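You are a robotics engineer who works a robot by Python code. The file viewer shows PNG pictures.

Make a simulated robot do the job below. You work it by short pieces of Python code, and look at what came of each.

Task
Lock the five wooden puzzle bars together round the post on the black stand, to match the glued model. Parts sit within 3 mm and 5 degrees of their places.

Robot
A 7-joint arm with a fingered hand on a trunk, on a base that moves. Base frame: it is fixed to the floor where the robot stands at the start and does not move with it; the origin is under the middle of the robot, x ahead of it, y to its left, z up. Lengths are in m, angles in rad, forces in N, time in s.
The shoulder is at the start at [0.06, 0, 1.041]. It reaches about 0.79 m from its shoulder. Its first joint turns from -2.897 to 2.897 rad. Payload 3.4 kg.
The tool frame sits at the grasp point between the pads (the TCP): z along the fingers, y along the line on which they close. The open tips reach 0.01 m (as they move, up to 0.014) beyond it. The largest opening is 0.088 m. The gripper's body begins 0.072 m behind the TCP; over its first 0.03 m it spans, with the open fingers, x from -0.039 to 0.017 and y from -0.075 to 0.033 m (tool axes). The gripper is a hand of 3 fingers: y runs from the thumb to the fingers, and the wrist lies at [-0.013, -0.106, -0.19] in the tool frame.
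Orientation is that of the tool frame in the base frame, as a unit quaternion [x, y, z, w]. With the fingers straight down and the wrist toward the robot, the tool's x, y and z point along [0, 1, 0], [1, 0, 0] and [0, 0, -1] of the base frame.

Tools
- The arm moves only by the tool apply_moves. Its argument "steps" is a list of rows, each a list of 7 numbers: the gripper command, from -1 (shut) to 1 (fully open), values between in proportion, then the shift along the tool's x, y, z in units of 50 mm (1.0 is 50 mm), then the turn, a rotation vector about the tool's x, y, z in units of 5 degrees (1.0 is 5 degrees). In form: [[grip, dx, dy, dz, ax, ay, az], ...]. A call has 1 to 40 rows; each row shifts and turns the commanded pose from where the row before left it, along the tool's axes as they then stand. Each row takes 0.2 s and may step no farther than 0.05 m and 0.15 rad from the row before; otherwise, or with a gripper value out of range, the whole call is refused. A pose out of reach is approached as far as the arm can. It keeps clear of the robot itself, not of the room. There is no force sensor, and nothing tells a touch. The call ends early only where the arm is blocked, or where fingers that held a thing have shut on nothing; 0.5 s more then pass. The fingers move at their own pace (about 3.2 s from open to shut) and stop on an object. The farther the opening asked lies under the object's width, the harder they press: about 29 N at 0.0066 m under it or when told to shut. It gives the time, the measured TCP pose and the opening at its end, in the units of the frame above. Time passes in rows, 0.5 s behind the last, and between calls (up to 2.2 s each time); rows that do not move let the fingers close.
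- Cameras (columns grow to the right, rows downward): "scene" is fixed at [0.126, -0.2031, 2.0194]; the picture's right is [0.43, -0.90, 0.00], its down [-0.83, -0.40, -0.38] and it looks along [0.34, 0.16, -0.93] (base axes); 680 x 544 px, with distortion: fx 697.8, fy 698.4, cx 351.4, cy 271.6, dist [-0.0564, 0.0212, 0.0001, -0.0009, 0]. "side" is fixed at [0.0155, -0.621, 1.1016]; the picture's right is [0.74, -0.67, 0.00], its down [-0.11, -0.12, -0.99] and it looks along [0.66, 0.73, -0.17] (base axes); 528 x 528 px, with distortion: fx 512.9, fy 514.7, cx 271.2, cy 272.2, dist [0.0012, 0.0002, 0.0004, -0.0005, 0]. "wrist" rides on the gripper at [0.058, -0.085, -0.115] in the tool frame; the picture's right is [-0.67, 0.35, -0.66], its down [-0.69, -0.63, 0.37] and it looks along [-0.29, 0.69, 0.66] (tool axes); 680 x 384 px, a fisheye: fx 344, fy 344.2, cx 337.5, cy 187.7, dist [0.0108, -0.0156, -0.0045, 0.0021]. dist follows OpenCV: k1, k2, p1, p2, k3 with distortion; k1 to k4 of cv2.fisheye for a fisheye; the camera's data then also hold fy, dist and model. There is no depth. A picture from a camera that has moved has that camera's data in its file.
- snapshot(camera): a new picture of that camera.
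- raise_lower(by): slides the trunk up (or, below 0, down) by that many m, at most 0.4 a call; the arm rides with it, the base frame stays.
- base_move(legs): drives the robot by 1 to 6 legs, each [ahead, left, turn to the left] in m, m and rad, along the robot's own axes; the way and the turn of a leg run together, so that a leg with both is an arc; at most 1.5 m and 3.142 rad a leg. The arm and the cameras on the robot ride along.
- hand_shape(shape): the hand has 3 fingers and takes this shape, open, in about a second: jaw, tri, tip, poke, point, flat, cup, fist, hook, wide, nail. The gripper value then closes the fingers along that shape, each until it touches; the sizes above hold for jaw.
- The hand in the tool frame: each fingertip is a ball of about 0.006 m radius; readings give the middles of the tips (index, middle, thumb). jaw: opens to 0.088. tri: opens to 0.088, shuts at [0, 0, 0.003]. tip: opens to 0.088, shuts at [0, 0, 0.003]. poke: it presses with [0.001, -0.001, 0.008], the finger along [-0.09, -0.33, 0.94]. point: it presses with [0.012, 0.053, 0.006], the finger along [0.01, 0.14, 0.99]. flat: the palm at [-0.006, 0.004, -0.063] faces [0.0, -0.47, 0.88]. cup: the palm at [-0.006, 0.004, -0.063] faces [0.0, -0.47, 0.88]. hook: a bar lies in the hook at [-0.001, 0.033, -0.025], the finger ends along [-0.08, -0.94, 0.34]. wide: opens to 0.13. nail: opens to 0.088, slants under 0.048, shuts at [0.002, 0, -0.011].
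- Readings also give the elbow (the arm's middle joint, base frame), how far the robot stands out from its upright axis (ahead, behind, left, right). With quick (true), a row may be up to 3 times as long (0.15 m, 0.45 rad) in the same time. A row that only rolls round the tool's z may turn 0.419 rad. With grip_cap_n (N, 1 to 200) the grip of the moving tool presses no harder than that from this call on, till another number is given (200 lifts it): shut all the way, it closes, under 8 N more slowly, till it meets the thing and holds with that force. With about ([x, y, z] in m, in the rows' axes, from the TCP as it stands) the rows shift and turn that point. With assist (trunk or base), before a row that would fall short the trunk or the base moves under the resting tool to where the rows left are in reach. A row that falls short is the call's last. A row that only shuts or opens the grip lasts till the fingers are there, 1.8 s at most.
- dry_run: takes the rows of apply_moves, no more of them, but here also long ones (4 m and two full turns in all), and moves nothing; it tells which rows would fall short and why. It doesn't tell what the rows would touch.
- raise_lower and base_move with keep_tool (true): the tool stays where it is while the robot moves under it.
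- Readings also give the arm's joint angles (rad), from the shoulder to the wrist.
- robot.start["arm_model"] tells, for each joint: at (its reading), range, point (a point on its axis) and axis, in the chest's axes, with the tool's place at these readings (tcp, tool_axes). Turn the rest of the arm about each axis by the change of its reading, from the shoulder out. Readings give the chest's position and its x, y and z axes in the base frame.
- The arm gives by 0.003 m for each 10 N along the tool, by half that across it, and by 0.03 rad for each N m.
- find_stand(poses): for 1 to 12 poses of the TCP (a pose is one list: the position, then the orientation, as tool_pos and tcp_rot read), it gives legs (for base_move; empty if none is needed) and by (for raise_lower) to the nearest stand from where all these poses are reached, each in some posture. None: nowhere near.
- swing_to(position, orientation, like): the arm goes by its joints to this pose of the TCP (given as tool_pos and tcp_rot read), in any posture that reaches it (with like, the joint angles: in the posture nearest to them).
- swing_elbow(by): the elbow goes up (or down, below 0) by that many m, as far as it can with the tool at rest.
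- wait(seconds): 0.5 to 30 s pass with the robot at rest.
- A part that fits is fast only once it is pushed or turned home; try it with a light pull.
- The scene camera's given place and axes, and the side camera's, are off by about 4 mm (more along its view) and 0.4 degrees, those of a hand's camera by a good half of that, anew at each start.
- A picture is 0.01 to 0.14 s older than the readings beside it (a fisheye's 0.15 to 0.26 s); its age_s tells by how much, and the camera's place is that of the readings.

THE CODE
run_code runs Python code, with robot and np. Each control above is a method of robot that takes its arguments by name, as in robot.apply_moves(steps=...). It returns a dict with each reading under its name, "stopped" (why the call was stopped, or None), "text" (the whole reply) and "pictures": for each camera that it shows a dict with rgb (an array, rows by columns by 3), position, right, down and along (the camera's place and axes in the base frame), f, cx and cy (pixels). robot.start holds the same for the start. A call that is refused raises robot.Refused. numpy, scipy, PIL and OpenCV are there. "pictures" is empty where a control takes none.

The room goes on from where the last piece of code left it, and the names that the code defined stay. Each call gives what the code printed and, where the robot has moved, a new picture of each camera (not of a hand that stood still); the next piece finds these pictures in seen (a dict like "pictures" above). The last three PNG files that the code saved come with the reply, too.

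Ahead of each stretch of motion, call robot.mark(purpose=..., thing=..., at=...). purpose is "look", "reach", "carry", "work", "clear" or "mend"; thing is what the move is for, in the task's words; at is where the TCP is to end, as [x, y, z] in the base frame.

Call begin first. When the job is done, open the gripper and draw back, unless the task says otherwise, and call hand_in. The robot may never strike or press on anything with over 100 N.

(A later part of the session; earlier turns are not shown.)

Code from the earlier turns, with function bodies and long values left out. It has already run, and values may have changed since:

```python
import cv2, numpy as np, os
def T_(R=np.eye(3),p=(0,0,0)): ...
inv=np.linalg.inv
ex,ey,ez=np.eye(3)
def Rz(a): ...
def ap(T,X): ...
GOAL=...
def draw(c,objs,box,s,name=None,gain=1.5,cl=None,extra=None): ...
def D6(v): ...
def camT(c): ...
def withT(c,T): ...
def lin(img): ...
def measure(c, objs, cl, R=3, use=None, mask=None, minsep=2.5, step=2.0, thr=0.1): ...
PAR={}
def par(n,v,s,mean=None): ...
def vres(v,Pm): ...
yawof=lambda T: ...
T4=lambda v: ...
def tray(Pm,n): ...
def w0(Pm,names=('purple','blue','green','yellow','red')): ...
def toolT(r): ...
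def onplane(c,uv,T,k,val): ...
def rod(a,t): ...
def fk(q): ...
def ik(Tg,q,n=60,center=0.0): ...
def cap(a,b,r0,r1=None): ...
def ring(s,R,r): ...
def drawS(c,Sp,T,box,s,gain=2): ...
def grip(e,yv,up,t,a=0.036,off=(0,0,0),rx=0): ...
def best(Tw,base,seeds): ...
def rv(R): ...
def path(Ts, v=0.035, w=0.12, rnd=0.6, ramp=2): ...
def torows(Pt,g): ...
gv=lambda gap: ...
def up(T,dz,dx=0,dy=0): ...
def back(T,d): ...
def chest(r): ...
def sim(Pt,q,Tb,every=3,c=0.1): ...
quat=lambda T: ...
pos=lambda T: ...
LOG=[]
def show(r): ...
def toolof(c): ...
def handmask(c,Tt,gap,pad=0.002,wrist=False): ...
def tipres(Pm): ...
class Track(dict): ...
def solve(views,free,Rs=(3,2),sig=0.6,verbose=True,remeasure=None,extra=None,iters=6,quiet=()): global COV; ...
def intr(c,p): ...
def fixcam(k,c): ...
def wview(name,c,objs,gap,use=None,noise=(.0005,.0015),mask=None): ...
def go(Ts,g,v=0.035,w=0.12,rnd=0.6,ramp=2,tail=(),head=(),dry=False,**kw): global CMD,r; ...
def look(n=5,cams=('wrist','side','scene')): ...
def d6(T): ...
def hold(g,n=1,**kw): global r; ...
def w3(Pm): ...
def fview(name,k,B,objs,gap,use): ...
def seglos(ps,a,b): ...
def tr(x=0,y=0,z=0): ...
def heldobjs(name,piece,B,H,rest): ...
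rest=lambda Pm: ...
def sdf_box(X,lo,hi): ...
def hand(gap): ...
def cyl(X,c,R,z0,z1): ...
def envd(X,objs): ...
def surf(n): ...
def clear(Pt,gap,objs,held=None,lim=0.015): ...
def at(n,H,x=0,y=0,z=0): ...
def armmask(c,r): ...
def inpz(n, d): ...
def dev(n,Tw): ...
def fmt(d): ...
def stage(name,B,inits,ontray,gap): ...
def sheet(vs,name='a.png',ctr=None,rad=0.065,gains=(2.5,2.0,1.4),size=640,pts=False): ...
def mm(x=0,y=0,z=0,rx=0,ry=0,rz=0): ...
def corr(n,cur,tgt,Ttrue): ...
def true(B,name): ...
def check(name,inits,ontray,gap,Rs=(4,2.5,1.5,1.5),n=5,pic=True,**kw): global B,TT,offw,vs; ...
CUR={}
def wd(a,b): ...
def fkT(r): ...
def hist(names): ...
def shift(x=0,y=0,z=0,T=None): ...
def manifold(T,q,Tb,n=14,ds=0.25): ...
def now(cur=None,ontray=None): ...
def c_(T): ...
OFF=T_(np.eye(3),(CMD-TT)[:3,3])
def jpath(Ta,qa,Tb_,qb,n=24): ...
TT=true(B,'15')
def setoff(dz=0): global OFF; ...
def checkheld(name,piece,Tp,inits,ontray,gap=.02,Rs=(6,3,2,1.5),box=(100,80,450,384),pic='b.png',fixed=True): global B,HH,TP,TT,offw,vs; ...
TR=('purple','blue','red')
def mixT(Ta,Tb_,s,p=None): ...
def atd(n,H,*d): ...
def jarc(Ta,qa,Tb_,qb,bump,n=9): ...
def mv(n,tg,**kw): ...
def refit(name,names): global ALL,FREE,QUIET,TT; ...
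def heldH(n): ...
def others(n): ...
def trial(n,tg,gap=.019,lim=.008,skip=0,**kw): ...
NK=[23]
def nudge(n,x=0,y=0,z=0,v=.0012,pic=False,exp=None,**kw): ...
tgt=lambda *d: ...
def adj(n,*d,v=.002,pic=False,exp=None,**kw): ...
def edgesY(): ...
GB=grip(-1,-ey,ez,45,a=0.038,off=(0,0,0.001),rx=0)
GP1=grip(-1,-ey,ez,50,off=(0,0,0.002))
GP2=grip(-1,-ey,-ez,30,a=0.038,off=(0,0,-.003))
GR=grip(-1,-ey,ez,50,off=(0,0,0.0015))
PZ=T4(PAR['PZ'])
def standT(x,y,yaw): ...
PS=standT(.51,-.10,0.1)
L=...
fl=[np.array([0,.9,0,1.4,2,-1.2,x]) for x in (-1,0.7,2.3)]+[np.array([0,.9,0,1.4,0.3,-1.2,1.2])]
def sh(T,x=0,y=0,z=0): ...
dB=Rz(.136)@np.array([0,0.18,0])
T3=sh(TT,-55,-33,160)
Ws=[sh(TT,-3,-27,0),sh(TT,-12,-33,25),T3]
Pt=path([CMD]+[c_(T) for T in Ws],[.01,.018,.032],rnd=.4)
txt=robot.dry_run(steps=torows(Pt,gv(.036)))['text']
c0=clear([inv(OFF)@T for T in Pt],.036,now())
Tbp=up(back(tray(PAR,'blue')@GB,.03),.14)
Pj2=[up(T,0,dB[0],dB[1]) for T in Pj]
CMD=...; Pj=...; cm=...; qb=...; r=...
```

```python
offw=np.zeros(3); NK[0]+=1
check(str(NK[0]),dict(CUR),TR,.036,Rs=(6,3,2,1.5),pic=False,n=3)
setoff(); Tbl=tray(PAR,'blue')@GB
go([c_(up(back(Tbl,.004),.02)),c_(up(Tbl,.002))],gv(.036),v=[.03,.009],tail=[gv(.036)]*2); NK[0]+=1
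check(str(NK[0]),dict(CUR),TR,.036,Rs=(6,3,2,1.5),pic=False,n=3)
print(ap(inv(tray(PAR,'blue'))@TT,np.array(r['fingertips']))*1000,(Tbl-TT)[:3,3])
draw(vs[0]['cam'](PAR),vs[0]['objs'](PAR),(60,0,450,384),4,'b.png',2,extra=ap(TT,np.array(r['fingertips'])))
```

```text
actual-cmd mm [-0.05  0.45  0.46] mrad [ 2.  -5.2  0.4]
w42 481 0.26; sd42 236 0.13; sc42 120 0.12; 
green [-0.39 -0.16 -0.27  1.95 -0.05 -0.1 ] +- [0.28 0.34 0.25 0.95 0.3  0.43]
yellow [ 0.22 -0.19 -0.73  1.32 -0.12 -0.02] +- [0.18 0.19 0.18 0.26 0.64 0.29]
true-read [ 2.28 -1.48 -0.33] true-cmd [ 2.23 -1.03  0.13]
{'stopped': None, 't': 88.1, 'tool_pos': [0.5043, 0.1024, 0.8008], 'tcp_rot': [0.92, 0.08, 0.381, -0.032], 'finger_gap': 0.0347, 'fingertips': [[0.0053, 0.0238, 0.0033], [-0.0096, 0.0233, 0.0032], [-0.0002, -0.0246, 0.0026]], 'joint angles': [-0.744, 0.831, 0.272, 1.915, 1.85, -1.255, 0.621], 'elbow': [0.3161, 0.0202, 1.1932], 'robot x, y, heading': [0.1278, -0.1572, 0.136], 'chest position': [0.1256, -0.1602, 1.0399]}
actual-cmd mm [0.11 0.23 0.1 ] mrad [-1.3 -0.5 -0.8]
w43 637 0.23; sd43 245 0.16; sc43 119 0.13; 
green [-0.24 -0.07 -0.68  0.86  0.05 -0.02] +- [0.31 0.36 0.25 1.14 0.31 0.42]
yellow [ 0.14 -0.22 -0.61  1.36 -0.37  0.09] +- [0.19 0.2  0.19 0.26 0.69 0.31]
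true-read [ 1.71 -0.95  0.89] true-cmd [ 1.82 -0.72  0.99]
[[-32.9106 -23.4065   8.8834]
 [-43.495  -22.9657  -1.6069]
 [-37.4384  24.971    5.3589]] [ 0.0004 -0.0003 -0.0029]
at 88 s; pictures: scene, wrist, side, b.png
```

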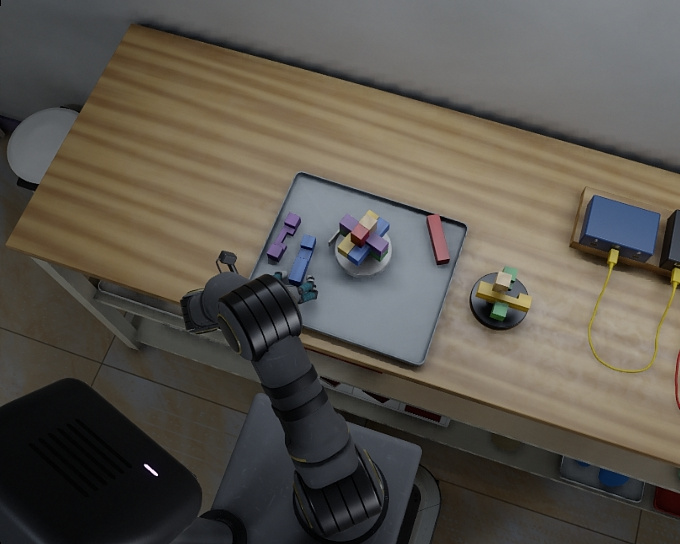

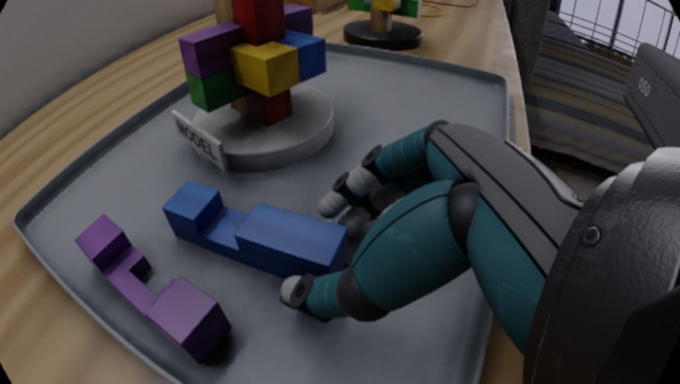

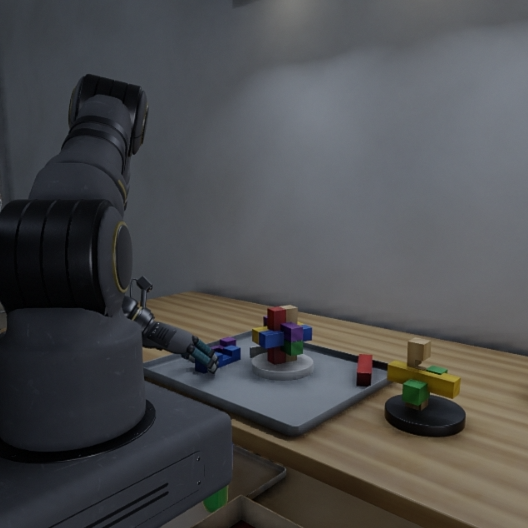

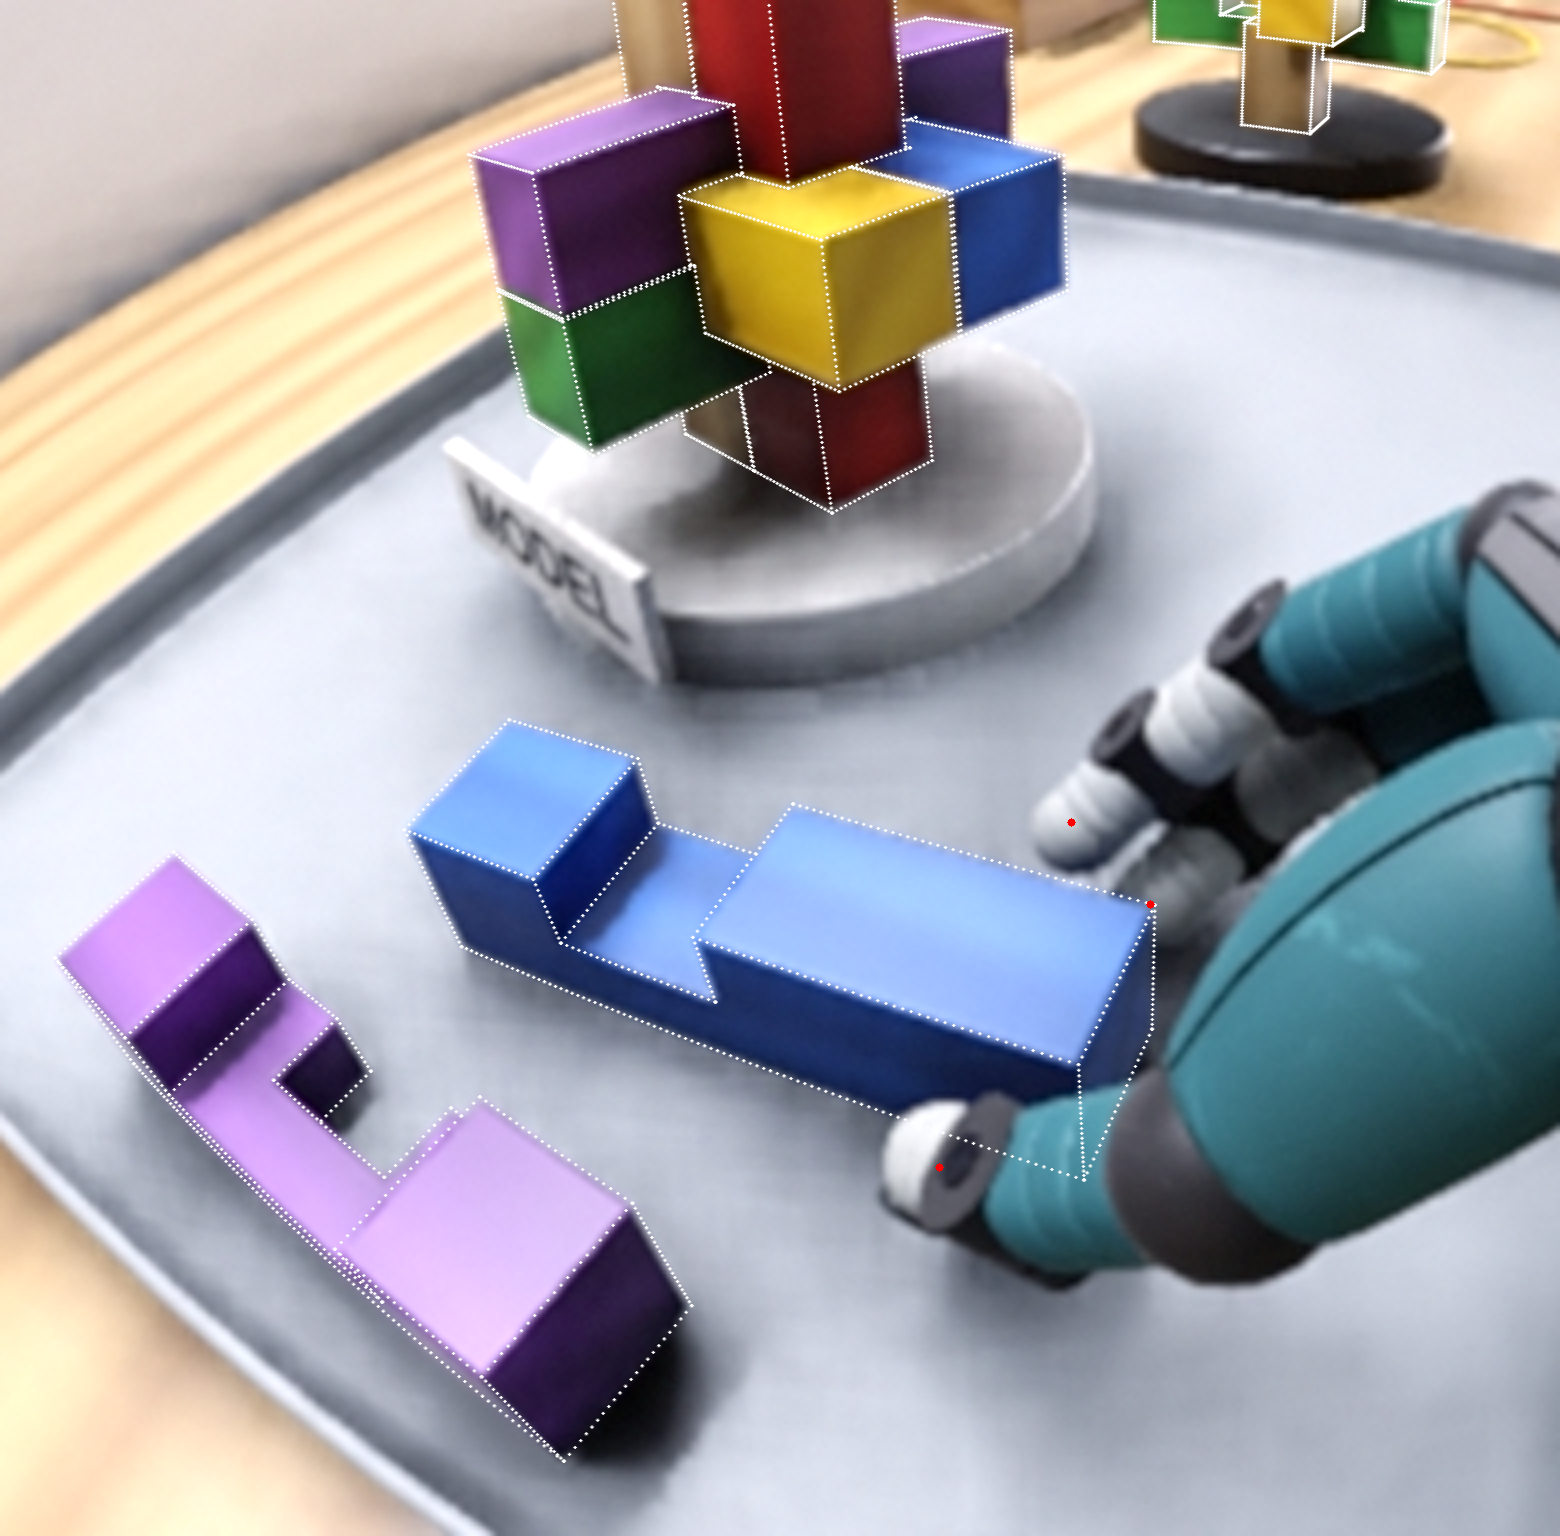

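```python
CUR['yellow']=PAR['yellow_41'].copy(); CUR['green']=PAR['green_41'].copy(); V43=vs[0]
go([up(CMD,-.0034,.0008,-.0006)],gv(.036),v=.002,ramp=0,tail=[gv(.036),-1,-1,-1],grip_cap_n=15)
TR=('purple','red'); NK[0]+=1
checkheld(str(NK[0]),'blue',tray(PAR,'blue'),CUR,TR)
setoff()
Te=atd('blue',HH,3,82,6)
Ws=[up(TT,.035,-.005,-.005),mixT(TT,Te,.4,(0.50,0.0,0.875)),mixT(TT,Te,.85,(0.55,-0.10,0.885)),atd('blue',HH,-5,90,25),Te]
vv_=[.02,.03,.03,.025,.012]
Pt=go([c_(T) for T in Ws],-1,v=vv_,dry=True)
clear([inv(OFF)@T for T in Pt[3:]],.019,now(),('blue',HH),lim=.03); sim(Pt,r['joint angles'],chest(r))
print(robot.dry_run(steps=torows(Pt+[c_(atd('blue',HH,0,40,0)),c_(atd('blue',HH,0,0,0))],-1))['text'])
```

```text
{'stopped': None, 't': 90.5, 'tool_pos': [0.5061, 0.1014, 0.799], 'tcp_rot': [0.92, 0.08, 0.382, -0.03], 'finger_gap': 0.0179, 'fingertips': [[0.0053, 0.0153, 0.0042], [-0.0079, 0.0156, 0.0032], [0.0002, -0.015, 0.0024]], 'joint angles': [-0.744, 0.84, 0.269, 1.911, 1.845, -1.253, 0.625], 'elbow': [0.3136, 0.0199, 1.1904], 'robot x, y, heading': [0.1279, -0.1572, 0.136], 'chest position': [0.1254, -0.1604, 1.0399]}
actual-cmd mm [ 1.39 -0.84  1.22] mrad [-5.1 -0.9  0.9]
w44 625 0.22; sd44 47 0.11; sc44 35 0.33; 
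h_44 [ 0.31 -0.49 -0.12  3.18  2.17 55.18] +- [0.2 0.1 0.2 3.5 4.2 2.9]
true-cmd [ 2.51 -1.43  1.37] tips on piece [[-32.2, -14.2, 5.4], [-42.2, -14.0, -3.3], [-35.5, 16.3, 2.7]]
24 every row is in reach
fingertips at the last pose, as now bent (base frame): [[0.627, -0.141, 0.835], [0.634, -0.13, 0.834], [0.63, -0.138, 0.865]]
    piece-mstand 11.8 mm at 0.00 [ 42. -12. -12.]
    piece-green6 20.4 mm at 0.13 [ 48. -12. -12.]
    piece-yellow7 -5.4 mm at 0.16 [ 36. -12. -12.]
    piece-purple9 14.7 mm at 0.24 [ 48. -12. -12.]
    piece-red10 4.1 mm at 0.24 [ 48.   6. -12.]
    piece-blue8 -0.5 mm at 0.18 [ 30. -12. -12.]
    piece-post5 27.8 mm at 0.27 [ 48.  12. -12.]
    piece-yellow1 -2.5 mm at 0.91 [ 45. -12.  12.]
    piece-post4 10.5 mm at 1.00 [48. 12.  6.]
    piece-green0 22.9 mm at 1.00 [ 48. -12.  -9.]
    hand-red3 20.0 mm at 1.00 [-12.  27.  -6.]
    hand-floor 25.1 mm at 1.00 [-15.  36. -28.]
    hand-table 28.1 mm at 1.00 [-15.  36. -28.]
0 [-0.74  0.84  0.27  1.91  1.84 -1.25  0.63] 0.0
3 [-0.72  0.72  0.3   1.99  1.88 -1.27  0.63] 0.0
6 [-0.69  0.61  0.28  2.14  1.88 -1.21  0.99] 0.0
9 [-0.66  0.5   0.26  2.27  1.88 -1.15  1.35] 0.0
12 [-0.6   0.44  0.21  2.34  1.82 -1.07  1.69] 0.0
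15 [-0.54  0.41  0.14  2.37  1.73 -0.97  2.03] 0.0
18 [-0.47  0.39  0.06  2.37  1.63 -0.87  2.35] 0.0
21 [-0.36  0.51 -0.02  2.19  1.51 -0.76  2.57] 0.0
24 [-0.3   0.6  -0.    2.13  1.43 -0.74  2.65] 0.0
every row is in reach
fingertips at the last pose, as now bent (base frame): [[0.635, -0.223, 0.829], [0.642, -0.212, 0.828], [0.638, -0.22, 0.859]]
at 91 s; pictures: scene, wrist, side, b.png
```

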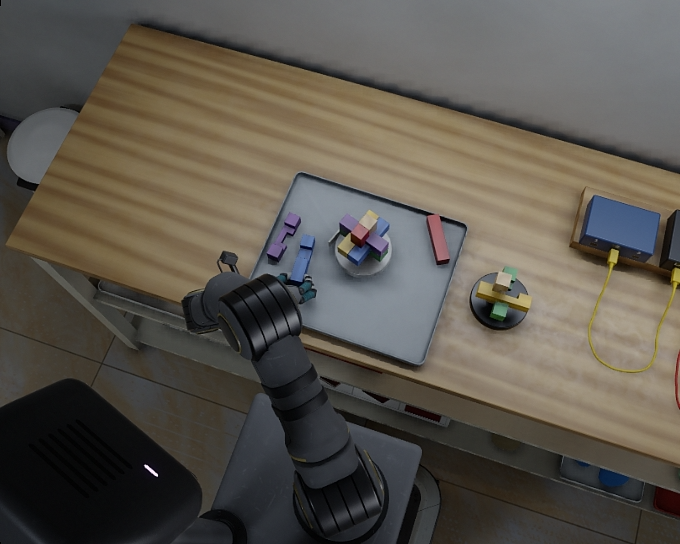

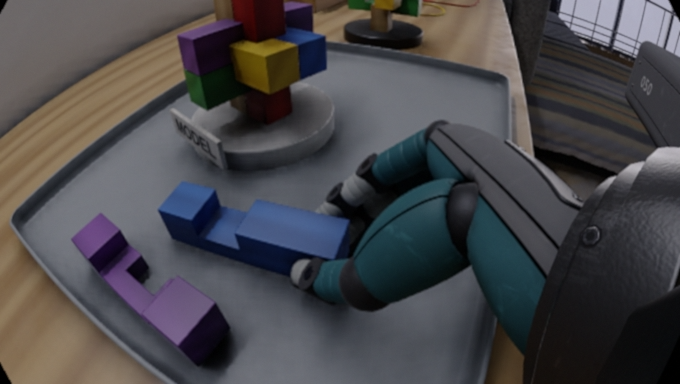

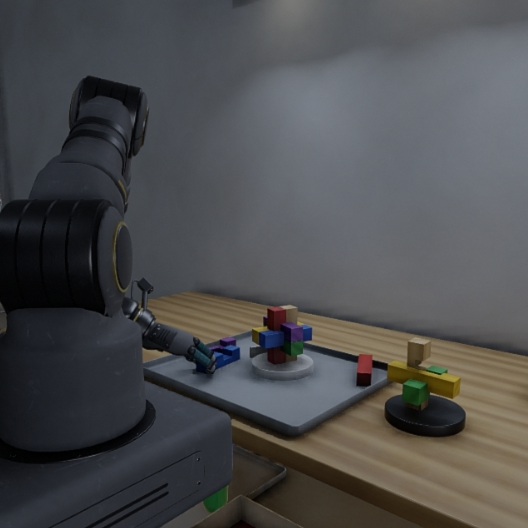

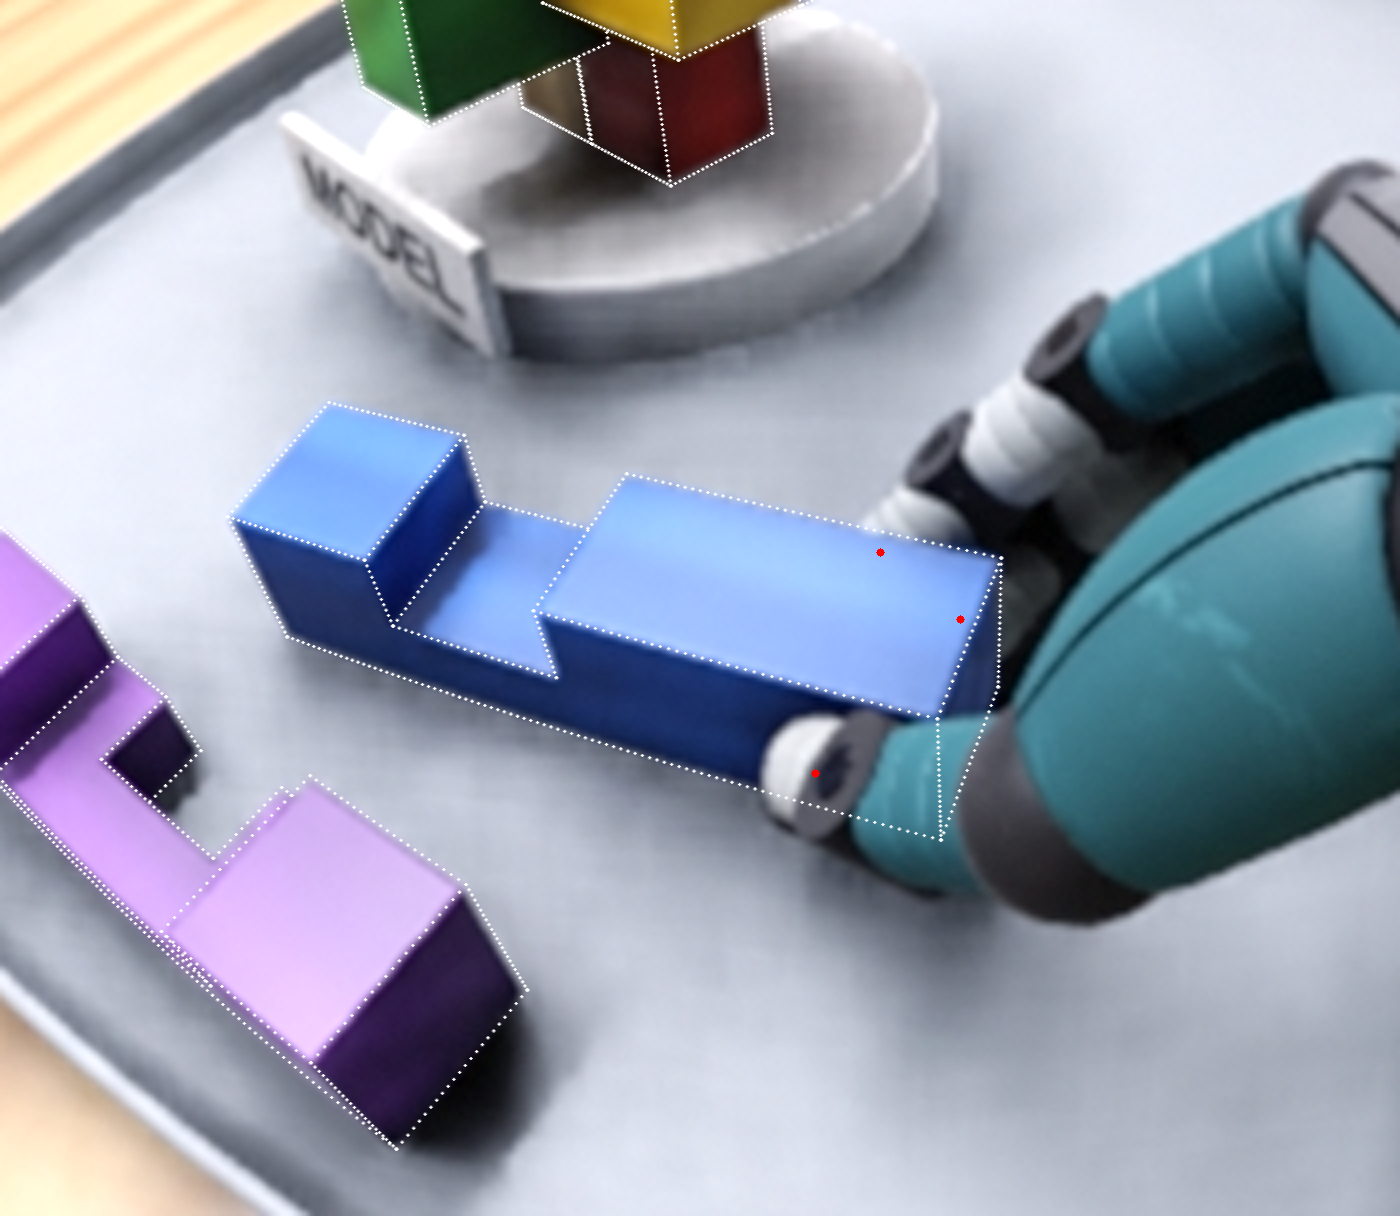

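```python
Te=atd('blue',HH,3,104,6)
Ws=[up(TT,.045,-.012,0),mixT(TT,Te,.2,(0.475,0.055,0.905)),mixT(TT,Te,.55,(0.51,-0.03,0.925)),mixT(TT,Te,.92,(0.595,-0.095,0.895)),Te]
vv_=[.02,.03,.03,.03,.018]
def carry(Ws,v,held,purpose,thing,end,skip=3,need=.008,g=-1,gap=.019,lim=.025,**kw):
    Pt=path([CMD]+[c_(T) for T in Ws],v,kw.get('w',.12),kw.get('rnd',.6)); txt=robot.dry_run(steps=torows(Pt,g))['text']; print(len(Pt),txt.split('\n')[0])
    cm=clear([inv(OFF)@T for T in Pt[skip:]],gap,now(),held,lim=lim)
    if cm<need or not txt.startswith('every'): print('NOT MOVED'); return False
    robot.mark(purpose=purpose,thing=thing,at=pos(end)); go([c_(T) for T in Ws],g,v=v,**kw); return True
if carry(Ws,vv_,('blue',HH),'carry','blue puzzle bar',atd('blue',HH),tail=[-1,-1]):
    NK[0]+=1; check(str(NK[0]),{'blue':mm(3,104,6),**CUR},TR,.019,Rs=(8,4,2,1.5),ctr=ap(T4(PAR['PZ']),[0,.05,0]),rad=.1,gains=(1.8,1.8,1.2))
```

```text
26 every row is in reach
    piece-mstand 21.7 mm at 0.00 [ 45. -12. -12.]
    piece-yellow1 9.1 mm at 1.00 [ 48. -12.  12.]
    hand-green6 21.1 mm at 1.00 [-14.   5. -76.]
    hand-purple9 20.8 mm at 1.00 [-14.  -6. -81.]
{'stopped': None, 't': 96.1, 'tool_pos': [0.6249, -0.1142, 0.8501], 'tcp_rot': [-0.311, 0.652, -0.615, 0.316], 'finger_gap': 0.0162, 'fingertips': [[0.004, 0.0151, 0.0029], [-0.009, 0.0155, 0.0029], [0.0005, -0.0164, 0.0034]], 'joint angles': [-0.401, 0.616, -0.052, 2.103, 1.517, -0.742, 2.623], 'elbow': [0.3406, -0.0634, 1.2298], 'robot x, y, heading': [0.1278, -0.1572, 0.136], 'chest position': [0.1259, -0.1606, 1.0399]}
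actual-cmd mm [ 1.83 -0.89  0.27] mrad [-1.6 -0.5  3.2]
w45 510 0.13; sd45 318 0.17; sc45 211 0.11; 
blue [  3.52 102.69   4.78   0.89   1.59   1.  ] +- [0.16 0.14 0.12 0.15 0.21 0.2 ]
green [-0.37  0.   -0.36  1.67  0.03  0.09] +- [0.13 0.18 0.12 0.41 0.15 0.2 ]
yellow [ 0.29 -0.07 -0.99  1.51 -0.17  0.24] +- [0.12 0.15 0.11 0.14 0.32 0.17]
true-read [-1.06 -1.48  0.94] true-cmd [ 0.77 -2.37  1.21]
at 96 s; pictures: scene, wrist, side, a.png
```

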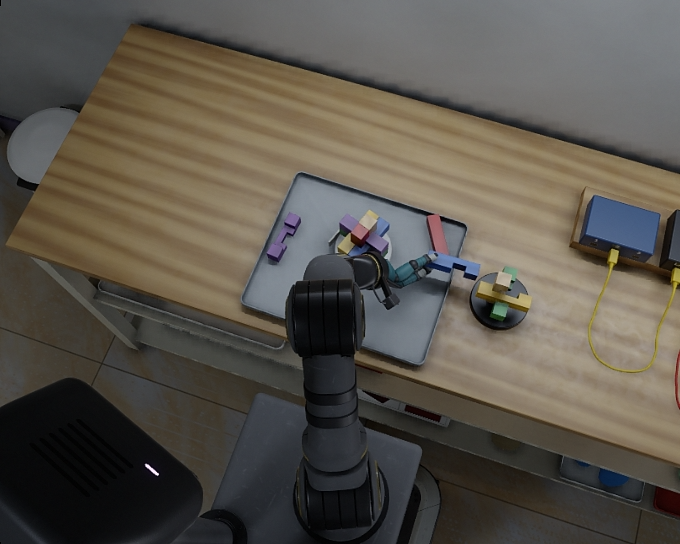

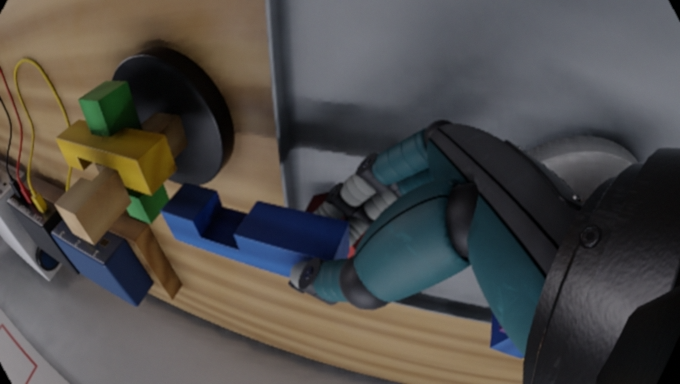

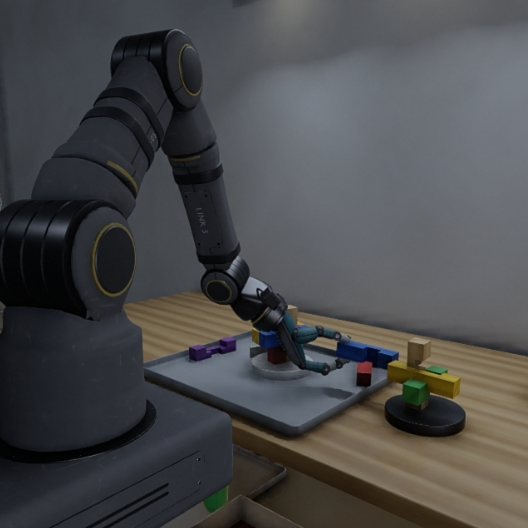

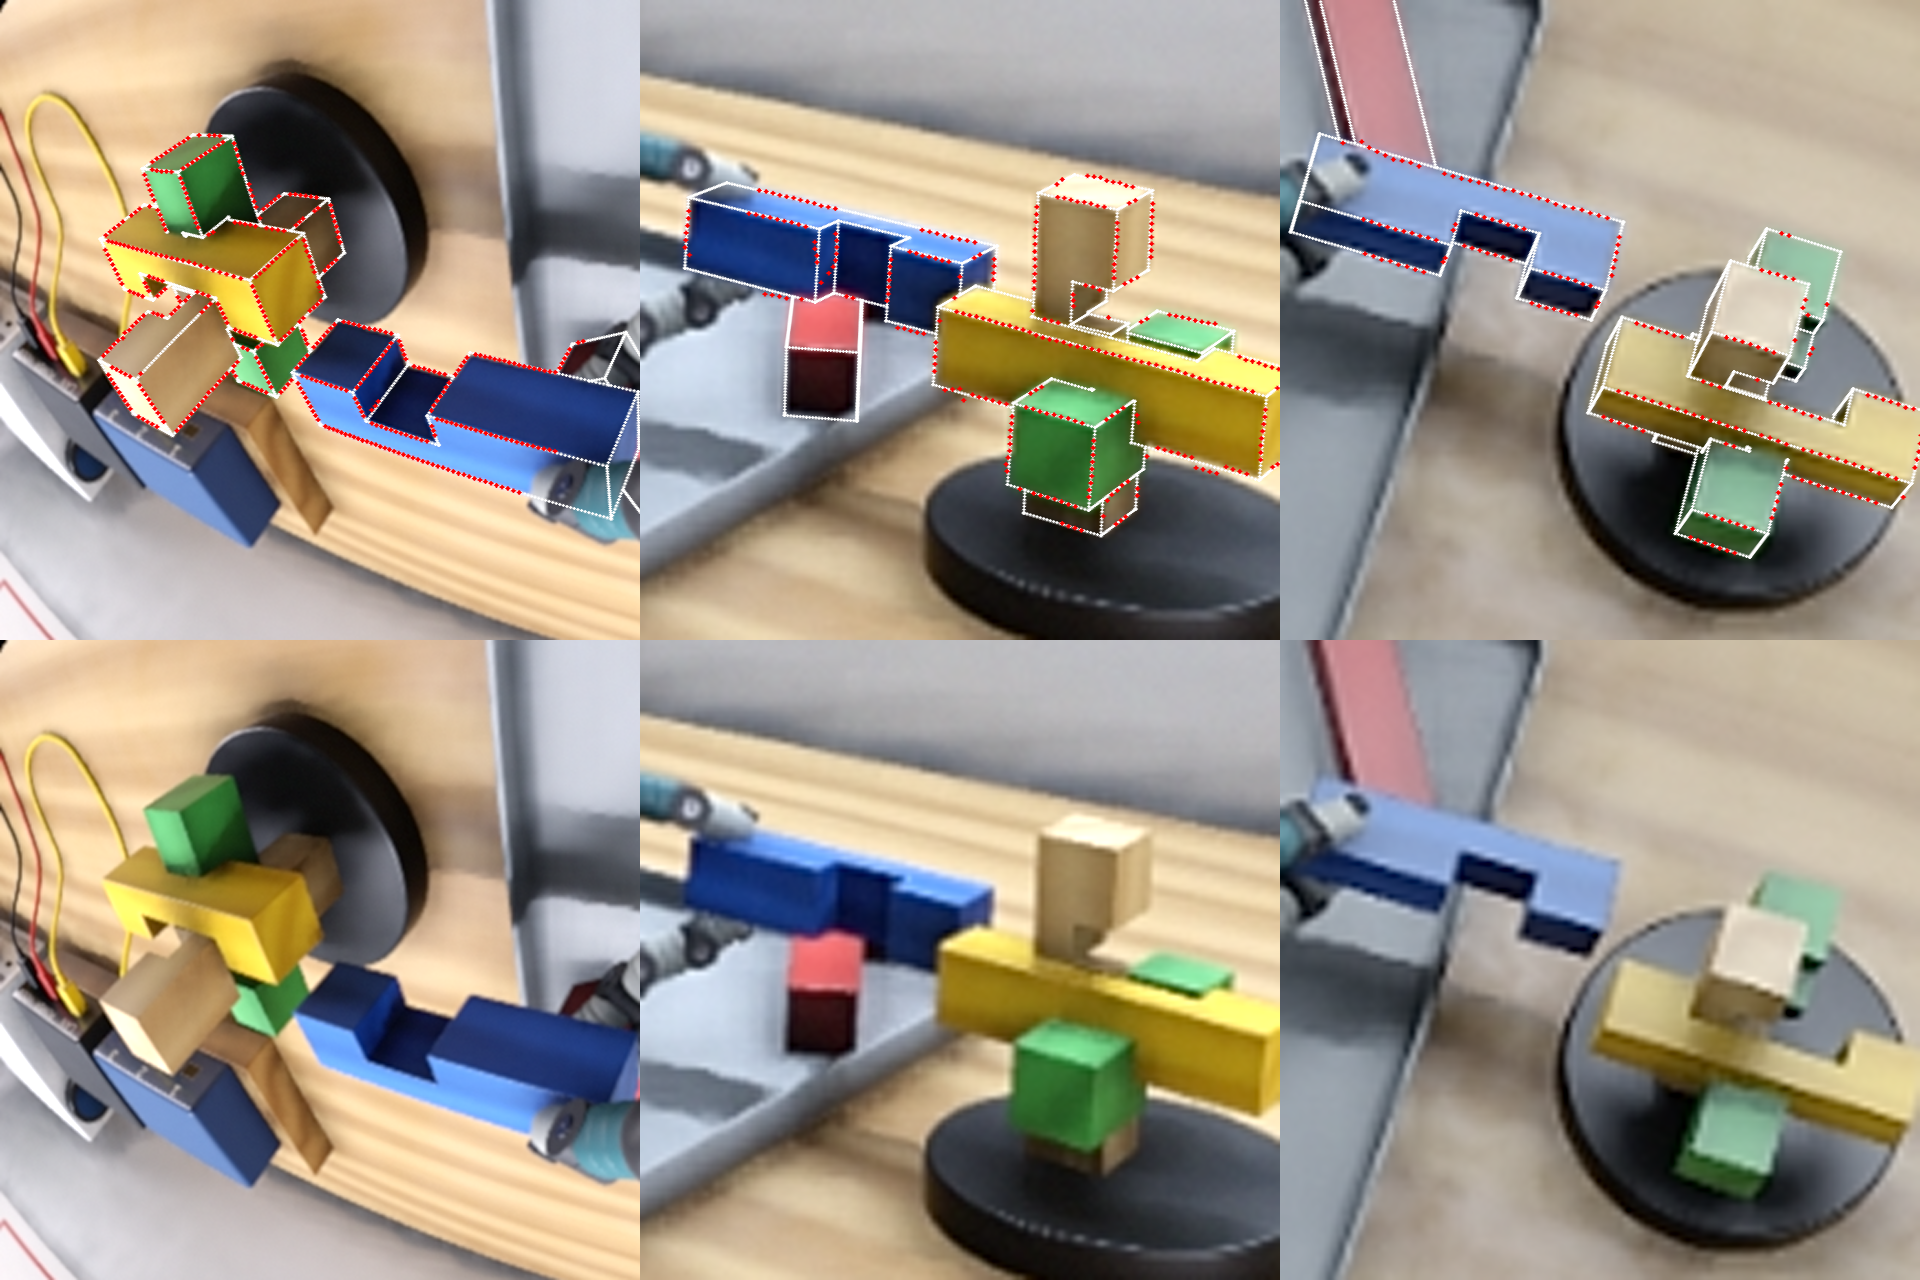

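```python
refit(str(NK[0]),['blue','green','yellow'])
trial('blue',[(1.2,92,0.3),(0.8,77,0),(0,0,0)],lim=.012)
mv('blue',[(1.2,92,0.3),(0.8,77,0)],v=[.005,.006],rnd=.3); NK[0]+=1
check(str(NK[0]),{**CUR,'blue':mm(.8,77,0)},TR,.019,pic=False)
```

```text
scene 350 0.16; side 524 0.13; w0 308 0.14; w1 475 0.15; w2 259 0.17; w4 614 0.17; sd4 59 0.22; sc4 59 0.22; w5 291 0.16; sd5 182 0.13; sc5 55 0.17; w15 474 0.12; sd15 190 0.12; sc15 66 0.10; w19 629 0.15; sd19 289 0.11; sc19 95 0.17; w22 688 0.15; sd22 224 0.14; sc22 95 0.14; w45 509 0.14; sd45 318 0.17; sc45 211 0.11; 
wrist [ 0.42  1.79 -0.72 -0.89  0.01 -3.28] +- [0.4 0.5 0.8 1.6 1.7 1. ]
zb [795.2] +- [0.6]
PZ [ 635.73 -257.18  843.67  136.08] +- [0.6 0.5 0.6 2.9]
cl [0.26 0.28 0.28] +- [0.  0.1 0. ]
blue [  3.49 102.75   4.8    0.92   1.59   1.07]
green [-0.35 -0.01 -0.37  1.7   0.02  0.11]
yellow [ 0.33 -0.09 -0.98  1.5  -0.19  0.23]
6 every row is in reach
fingertips at the last pose, as now bent (base frame): [[0.634, -0.221, 0.828], [0.643, -0.21, 0.828], [0.637, -0.218, 0.86]]
    piece-yellow1 -0.0 mm at 1.00 [ 45. -12.  12.]
    piece-post4 -0.3 mm at 0.38 [45. 12. 12.]
    piece-green0 -0.7 mm at 0.44 [ 48. -12. -12.]
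    hand-rim 5.4 mm at 0.75 [-15.  36. -28.]
    hand-yellow1 -1.3 mm at 1.00 [ 6. 17. -0.]
    hand-stand 9.7 mm at 1.00 [ 11.  32. -30.]
    hand-post4 4.8 mm at 1.00 [ 5. 16.  2.]
{'stopped': None, 't': 97.8, 'tool_pos': [0.6253, -0.1382, 0.8452], 'tcp_rot': [-0.295, 0.648, -0.626, 0.318], 'finger_gap': 0.0163, 'fingertips': [[0.004, 0.0151, 0.0029], [-0.009, 0.0155, 0.0029], [0.0005, -0.0164, 0.0034]], 'joint angles': [-0.382, 0.635, -0.091, 2.133, 1.414, -0.737, 2.733], 'elbow': [0.3464, -0.0664, 1.2302], 'robot x, y, heading': [0.1278, -0.1572, 0.136], 'chest position': [0.1259, -0.1606, 1.0399]}
actual-cmd mm [-0.04 -0.06  0.74] mrad [ 3.2 -1.2 -0.6]
w46 476 0.17; sd46 315 0.19; sc46 192 0.11; 
green [-0.42 -0.02 -0.33  1.7  -0.05  0.29] +- [0.13 0.29 0.13 0.4  0.15 0.36]
yellow [ 0.46 -0.17 -1.04  1.6  -0.41  0.29] +- [0.12 0.14 0.11 0.14 0.27 0.16]
blue [ 0.05 78.82 -0.29  0.41  0.02 -0.09] +- [0.16 0.16 0.13 0.25 0.22 0.36]
true-read [ 0.6  -0.25  0.53] true-cmd [ 0.56 -0.31  1.27]
at 98 s; pictures: scene, wrist, side
```

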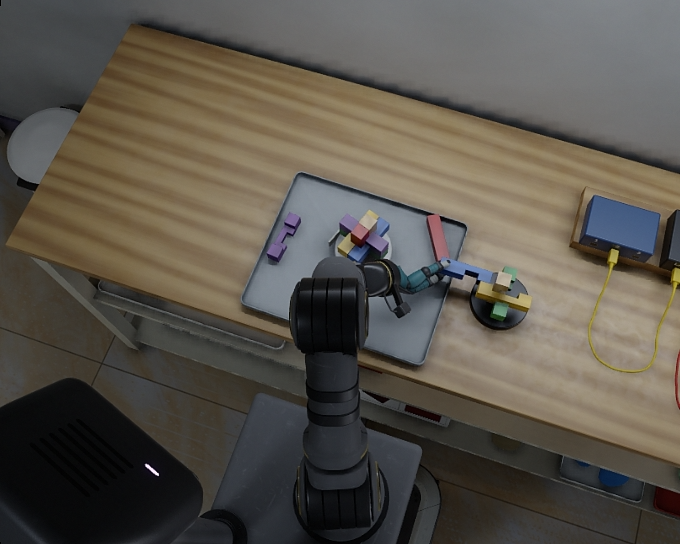

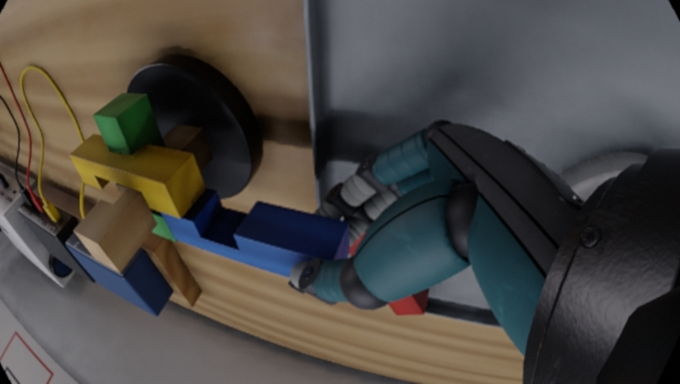

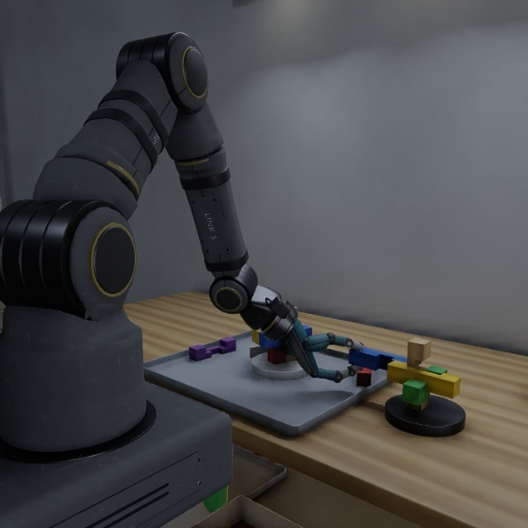

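```python
def tipB():
    Tb_=inpz('blue',CUR['blue'])@inv(GOAL['blue']); e=ap(Tb_,[.012,-.04775,0])*1000; print('lead end offset x,Y,z',np.round(e-[12,0,0],2),'in-hand',d6(inv(HH)@heldH('blue')))
robot.mark(purpose='work',thing='blue puzzle bar',at=pos(atd('blue',heldH('blue'))))
tipB(); nudge('blue',0,-5.8,0.7,v=.002); tipB()
```

```text
lead end offset x,Y,z [-0.03 31.07 -0.63] in-hand [ 0.66 -1.07 -1.89 -1.72  0.98 -1.11]
{'stopped': None, 't': 98.9, 'tool_pos': [0.627, -0.145, 0.8455], 'tcp_rot': [-0.294, 0.649, -0.626, 0.317], 'finger_gap': 0.0163, 'fingertips': [[0.004, 0.0151, 0.0029], [-0.009, 0.0155, 0.0029], [0.0005, -0.0164, 0.0034]], 'joint angles': [-0.372, 0.63, -0.098, 2.14, 1.395, -0.728, 2.74], 'elbow': [0.346, -0.0669, 1.2336], 'robot x, y, heading': [0.1278, -0.1572, 0.136], 'chest position': [0.1258, -0.1606, 1.0399]}
actual-cmd mm [ 1.62 -1.24  1.25] mrad [ 3.2 -2.1 -1.6]
w47 460 0.17; sd47 310 0.20; sc47 184 0.11; 
blue [ 0.11 72.66 -0.19  0.46  0.15 -0.45] +- [0.17 0.17 0.13 0.22 0.25 0.33]
green [-0.5  -0.05 -0.39  1.73  0.06  0.48] +- [0.13 0.28 0.14 0.4  0.17 0.36]
yellow [ 0.43 -0.13 -0.99  1.54 -0.51  0.41] +- [0.11 0.14 0.1  0.14 0.27 0.15]
true-read [-0.6   0.57 -0.67] true-cmd [ 1.03 -0.68  0.58]
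lead end offset x,Y,z [-0.27 24.91 -0.58] in-hand [ 0.59 -0.97 -1.6  -1.78  0.72 -1.15]
at 99 s; pictures: scene, wrist, side
```

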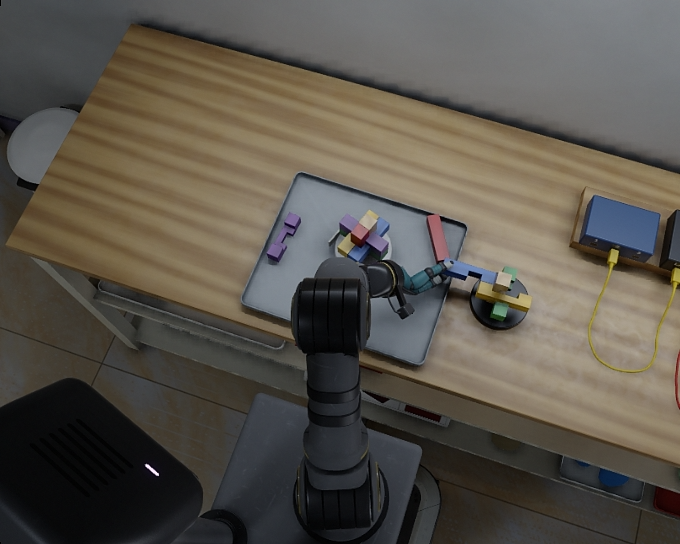

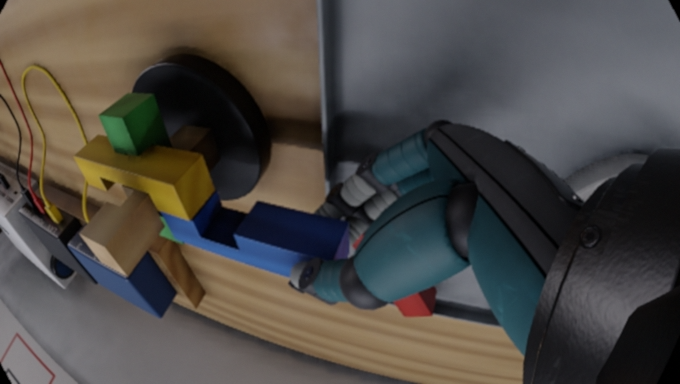

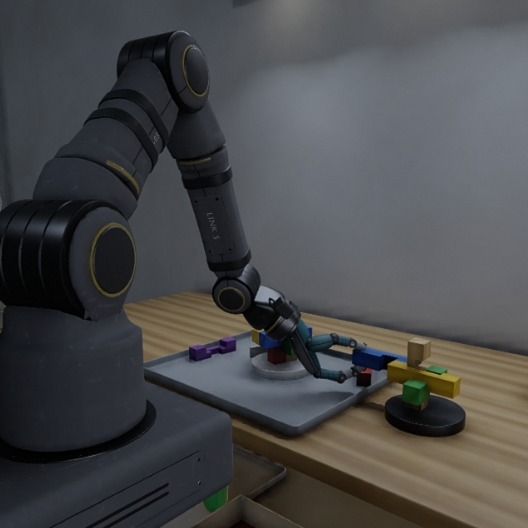

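```python
def seq(n,pts,v=.002,pic=False,exp=None,ramp=0,**kw):
    go([shift(*p) for p in pts],-1,v=v,ramp=ramp,rnd=0,tail=[-1,-1]); NK[0]+=1
    ini={n:CUR[n]+mm(*pts[-1])}; ini.update({k:d for k,d in CUR.items() if k!=n}); ini.update(exp or {})
    check(str(NK[0]),ini,TR,.019,pic=pic,**kw)
seq('blue',[(0.15,-.3,.55),(0.15,-4,.6)],v=[.001,.0013]); tipB()
```

```text
{'stopped': None, 't': 100.2, 'tool_pos': [0.6277, -0.1485, 0.8446], 'tcp_rot': [-0.295, 0.648, -0.626, 0.317], 'finger_gap': 0.0163, 'fingertips': [[0.004, 0.0151, 0.0029], [-0.009, 0.0155, 0.0029], [0.0005, -0.0164, 0.0034]], 'joint angles': [-0.365, 0.628, -0.105, 2.145, 1.382, -0.721, 2.745], 'elbow': [0.3447, -0.0674, 1.2302], 'robot x, y, heading': [0.1278, -0.1572, 0.136], 'chest position': [0.1259, -0.1606, 1.0399]}
actual-cmd mm [ 0.85 -0.6   1.17] mrad [ 3.7 -0.7 -0.4]
w48 464 0.18; sd48 296 0.12; sc48 185 0.11; 
blue [ 0.05 68.52  0.69  0.44  0.08 -0.45] +- [0.17 0.17 0.13 0.24 0.24 0.37]
green [-0.6  -0.11 -0.34  1.43 -0.04  0.51] +- [0.13 0.28 0.16 0.39 0.21 0.36]
yellow [ 0.3  -0.2  -0.95  1.4  -0.54  0.54] +- [0.12 0.13 0.11 0.13 0.28 0.15]
true-read [-0.1  -0.23 -0.24] true-cmd [ 0.76 -0.84  0.93]
lead end offset x,Y,z [-0.32 20.77  0.32] in-hand [ 0.61 -1.09 -1.65 -1.76  0.69 -1.19]
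at 100 s; pictures: scene, wrist, side
```

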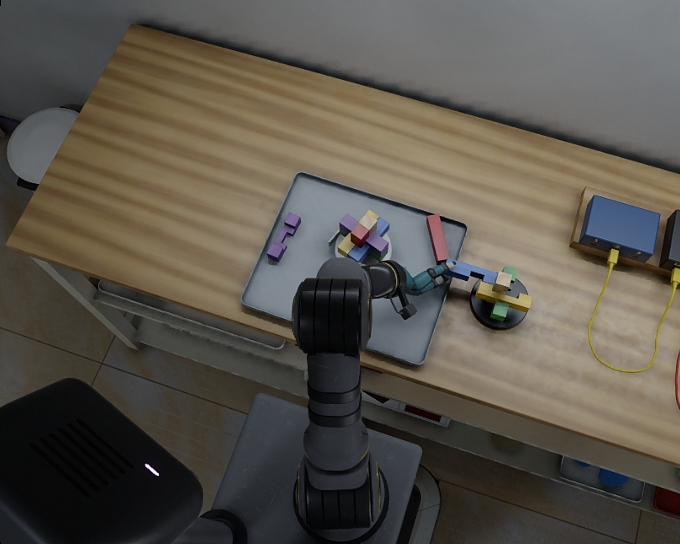

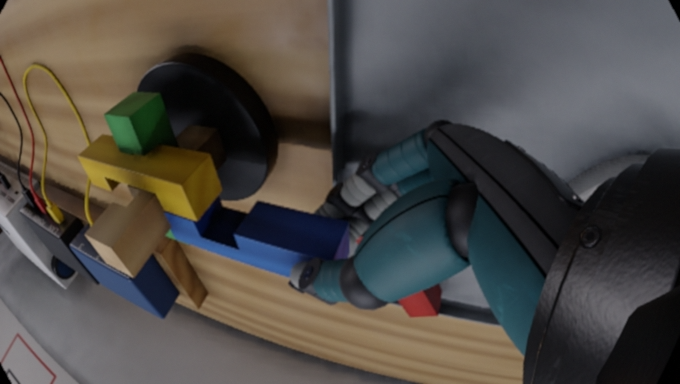

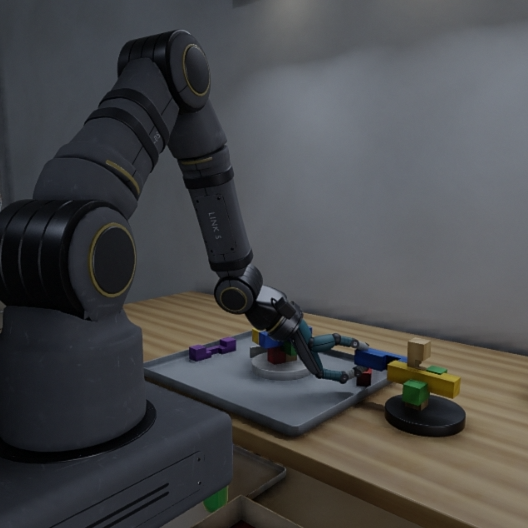

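```python
seq('blue',[(0,-7.5,-.25),(0,-12,-.25)],v=[.003,.0013]); tipB()
```

```text
{'stopped': None, 't': 101.9, 'tool_pos': [0.6276, -0.1617, 0.8434], 'tcp_rot': [-0.294, 0.649, -0.626, 0.317], 'finger_gap': 0.0163, 'fingertips': [[0.004, 0.0151, 0.0029], [-0.009, 0.0155, 0.0029], [0.0005, -0.0164, 0.0034]], 'joint angles': [-0.346, 0.628, -0.12, 2.155, 1.335, -0.703, 2.77], 'elbow': [0.3489, -0.0699, 1.2324], 'robot x, y, heading': [0.1278, -0.1572, 0.136], 'chest position': [0.1259, -0.1606, 1.0399]}
actual-cmd mm [ 1.33 -1.72 -0.12] mrad [ 3.5 -3.6 -1.9]
w49 475 0.17; sd49 287 0.19; sc49 175 0.11; 
blue [-0.01 56.32 -0.32  0.29  0.07  0.03] +- [0.19 0.18 0.13 0.35 0.25 0.54]
green [-0.63 -0.16 -0.4   1.46  0.06  0.44] +- [0.13 0.3  0.23 0.38 0.28 0.39]
yellow [ 0.34 -0.27 -1.03  1.36 -0.43  0.51] +- [0.12 0.13 0.11 0.13 0.25 0.15]
true-read [-0.87  0.64  0.13] true-cmd [ 0.45 -1.08  0.01]
lead end offset x,Y,z [ 0.02  8.57 -0.57] in-hand [ 0.6  -0.97 -1.97 -1.8   1.22 -1.09]
at 102 s; pictures: scene, wrist, side
```

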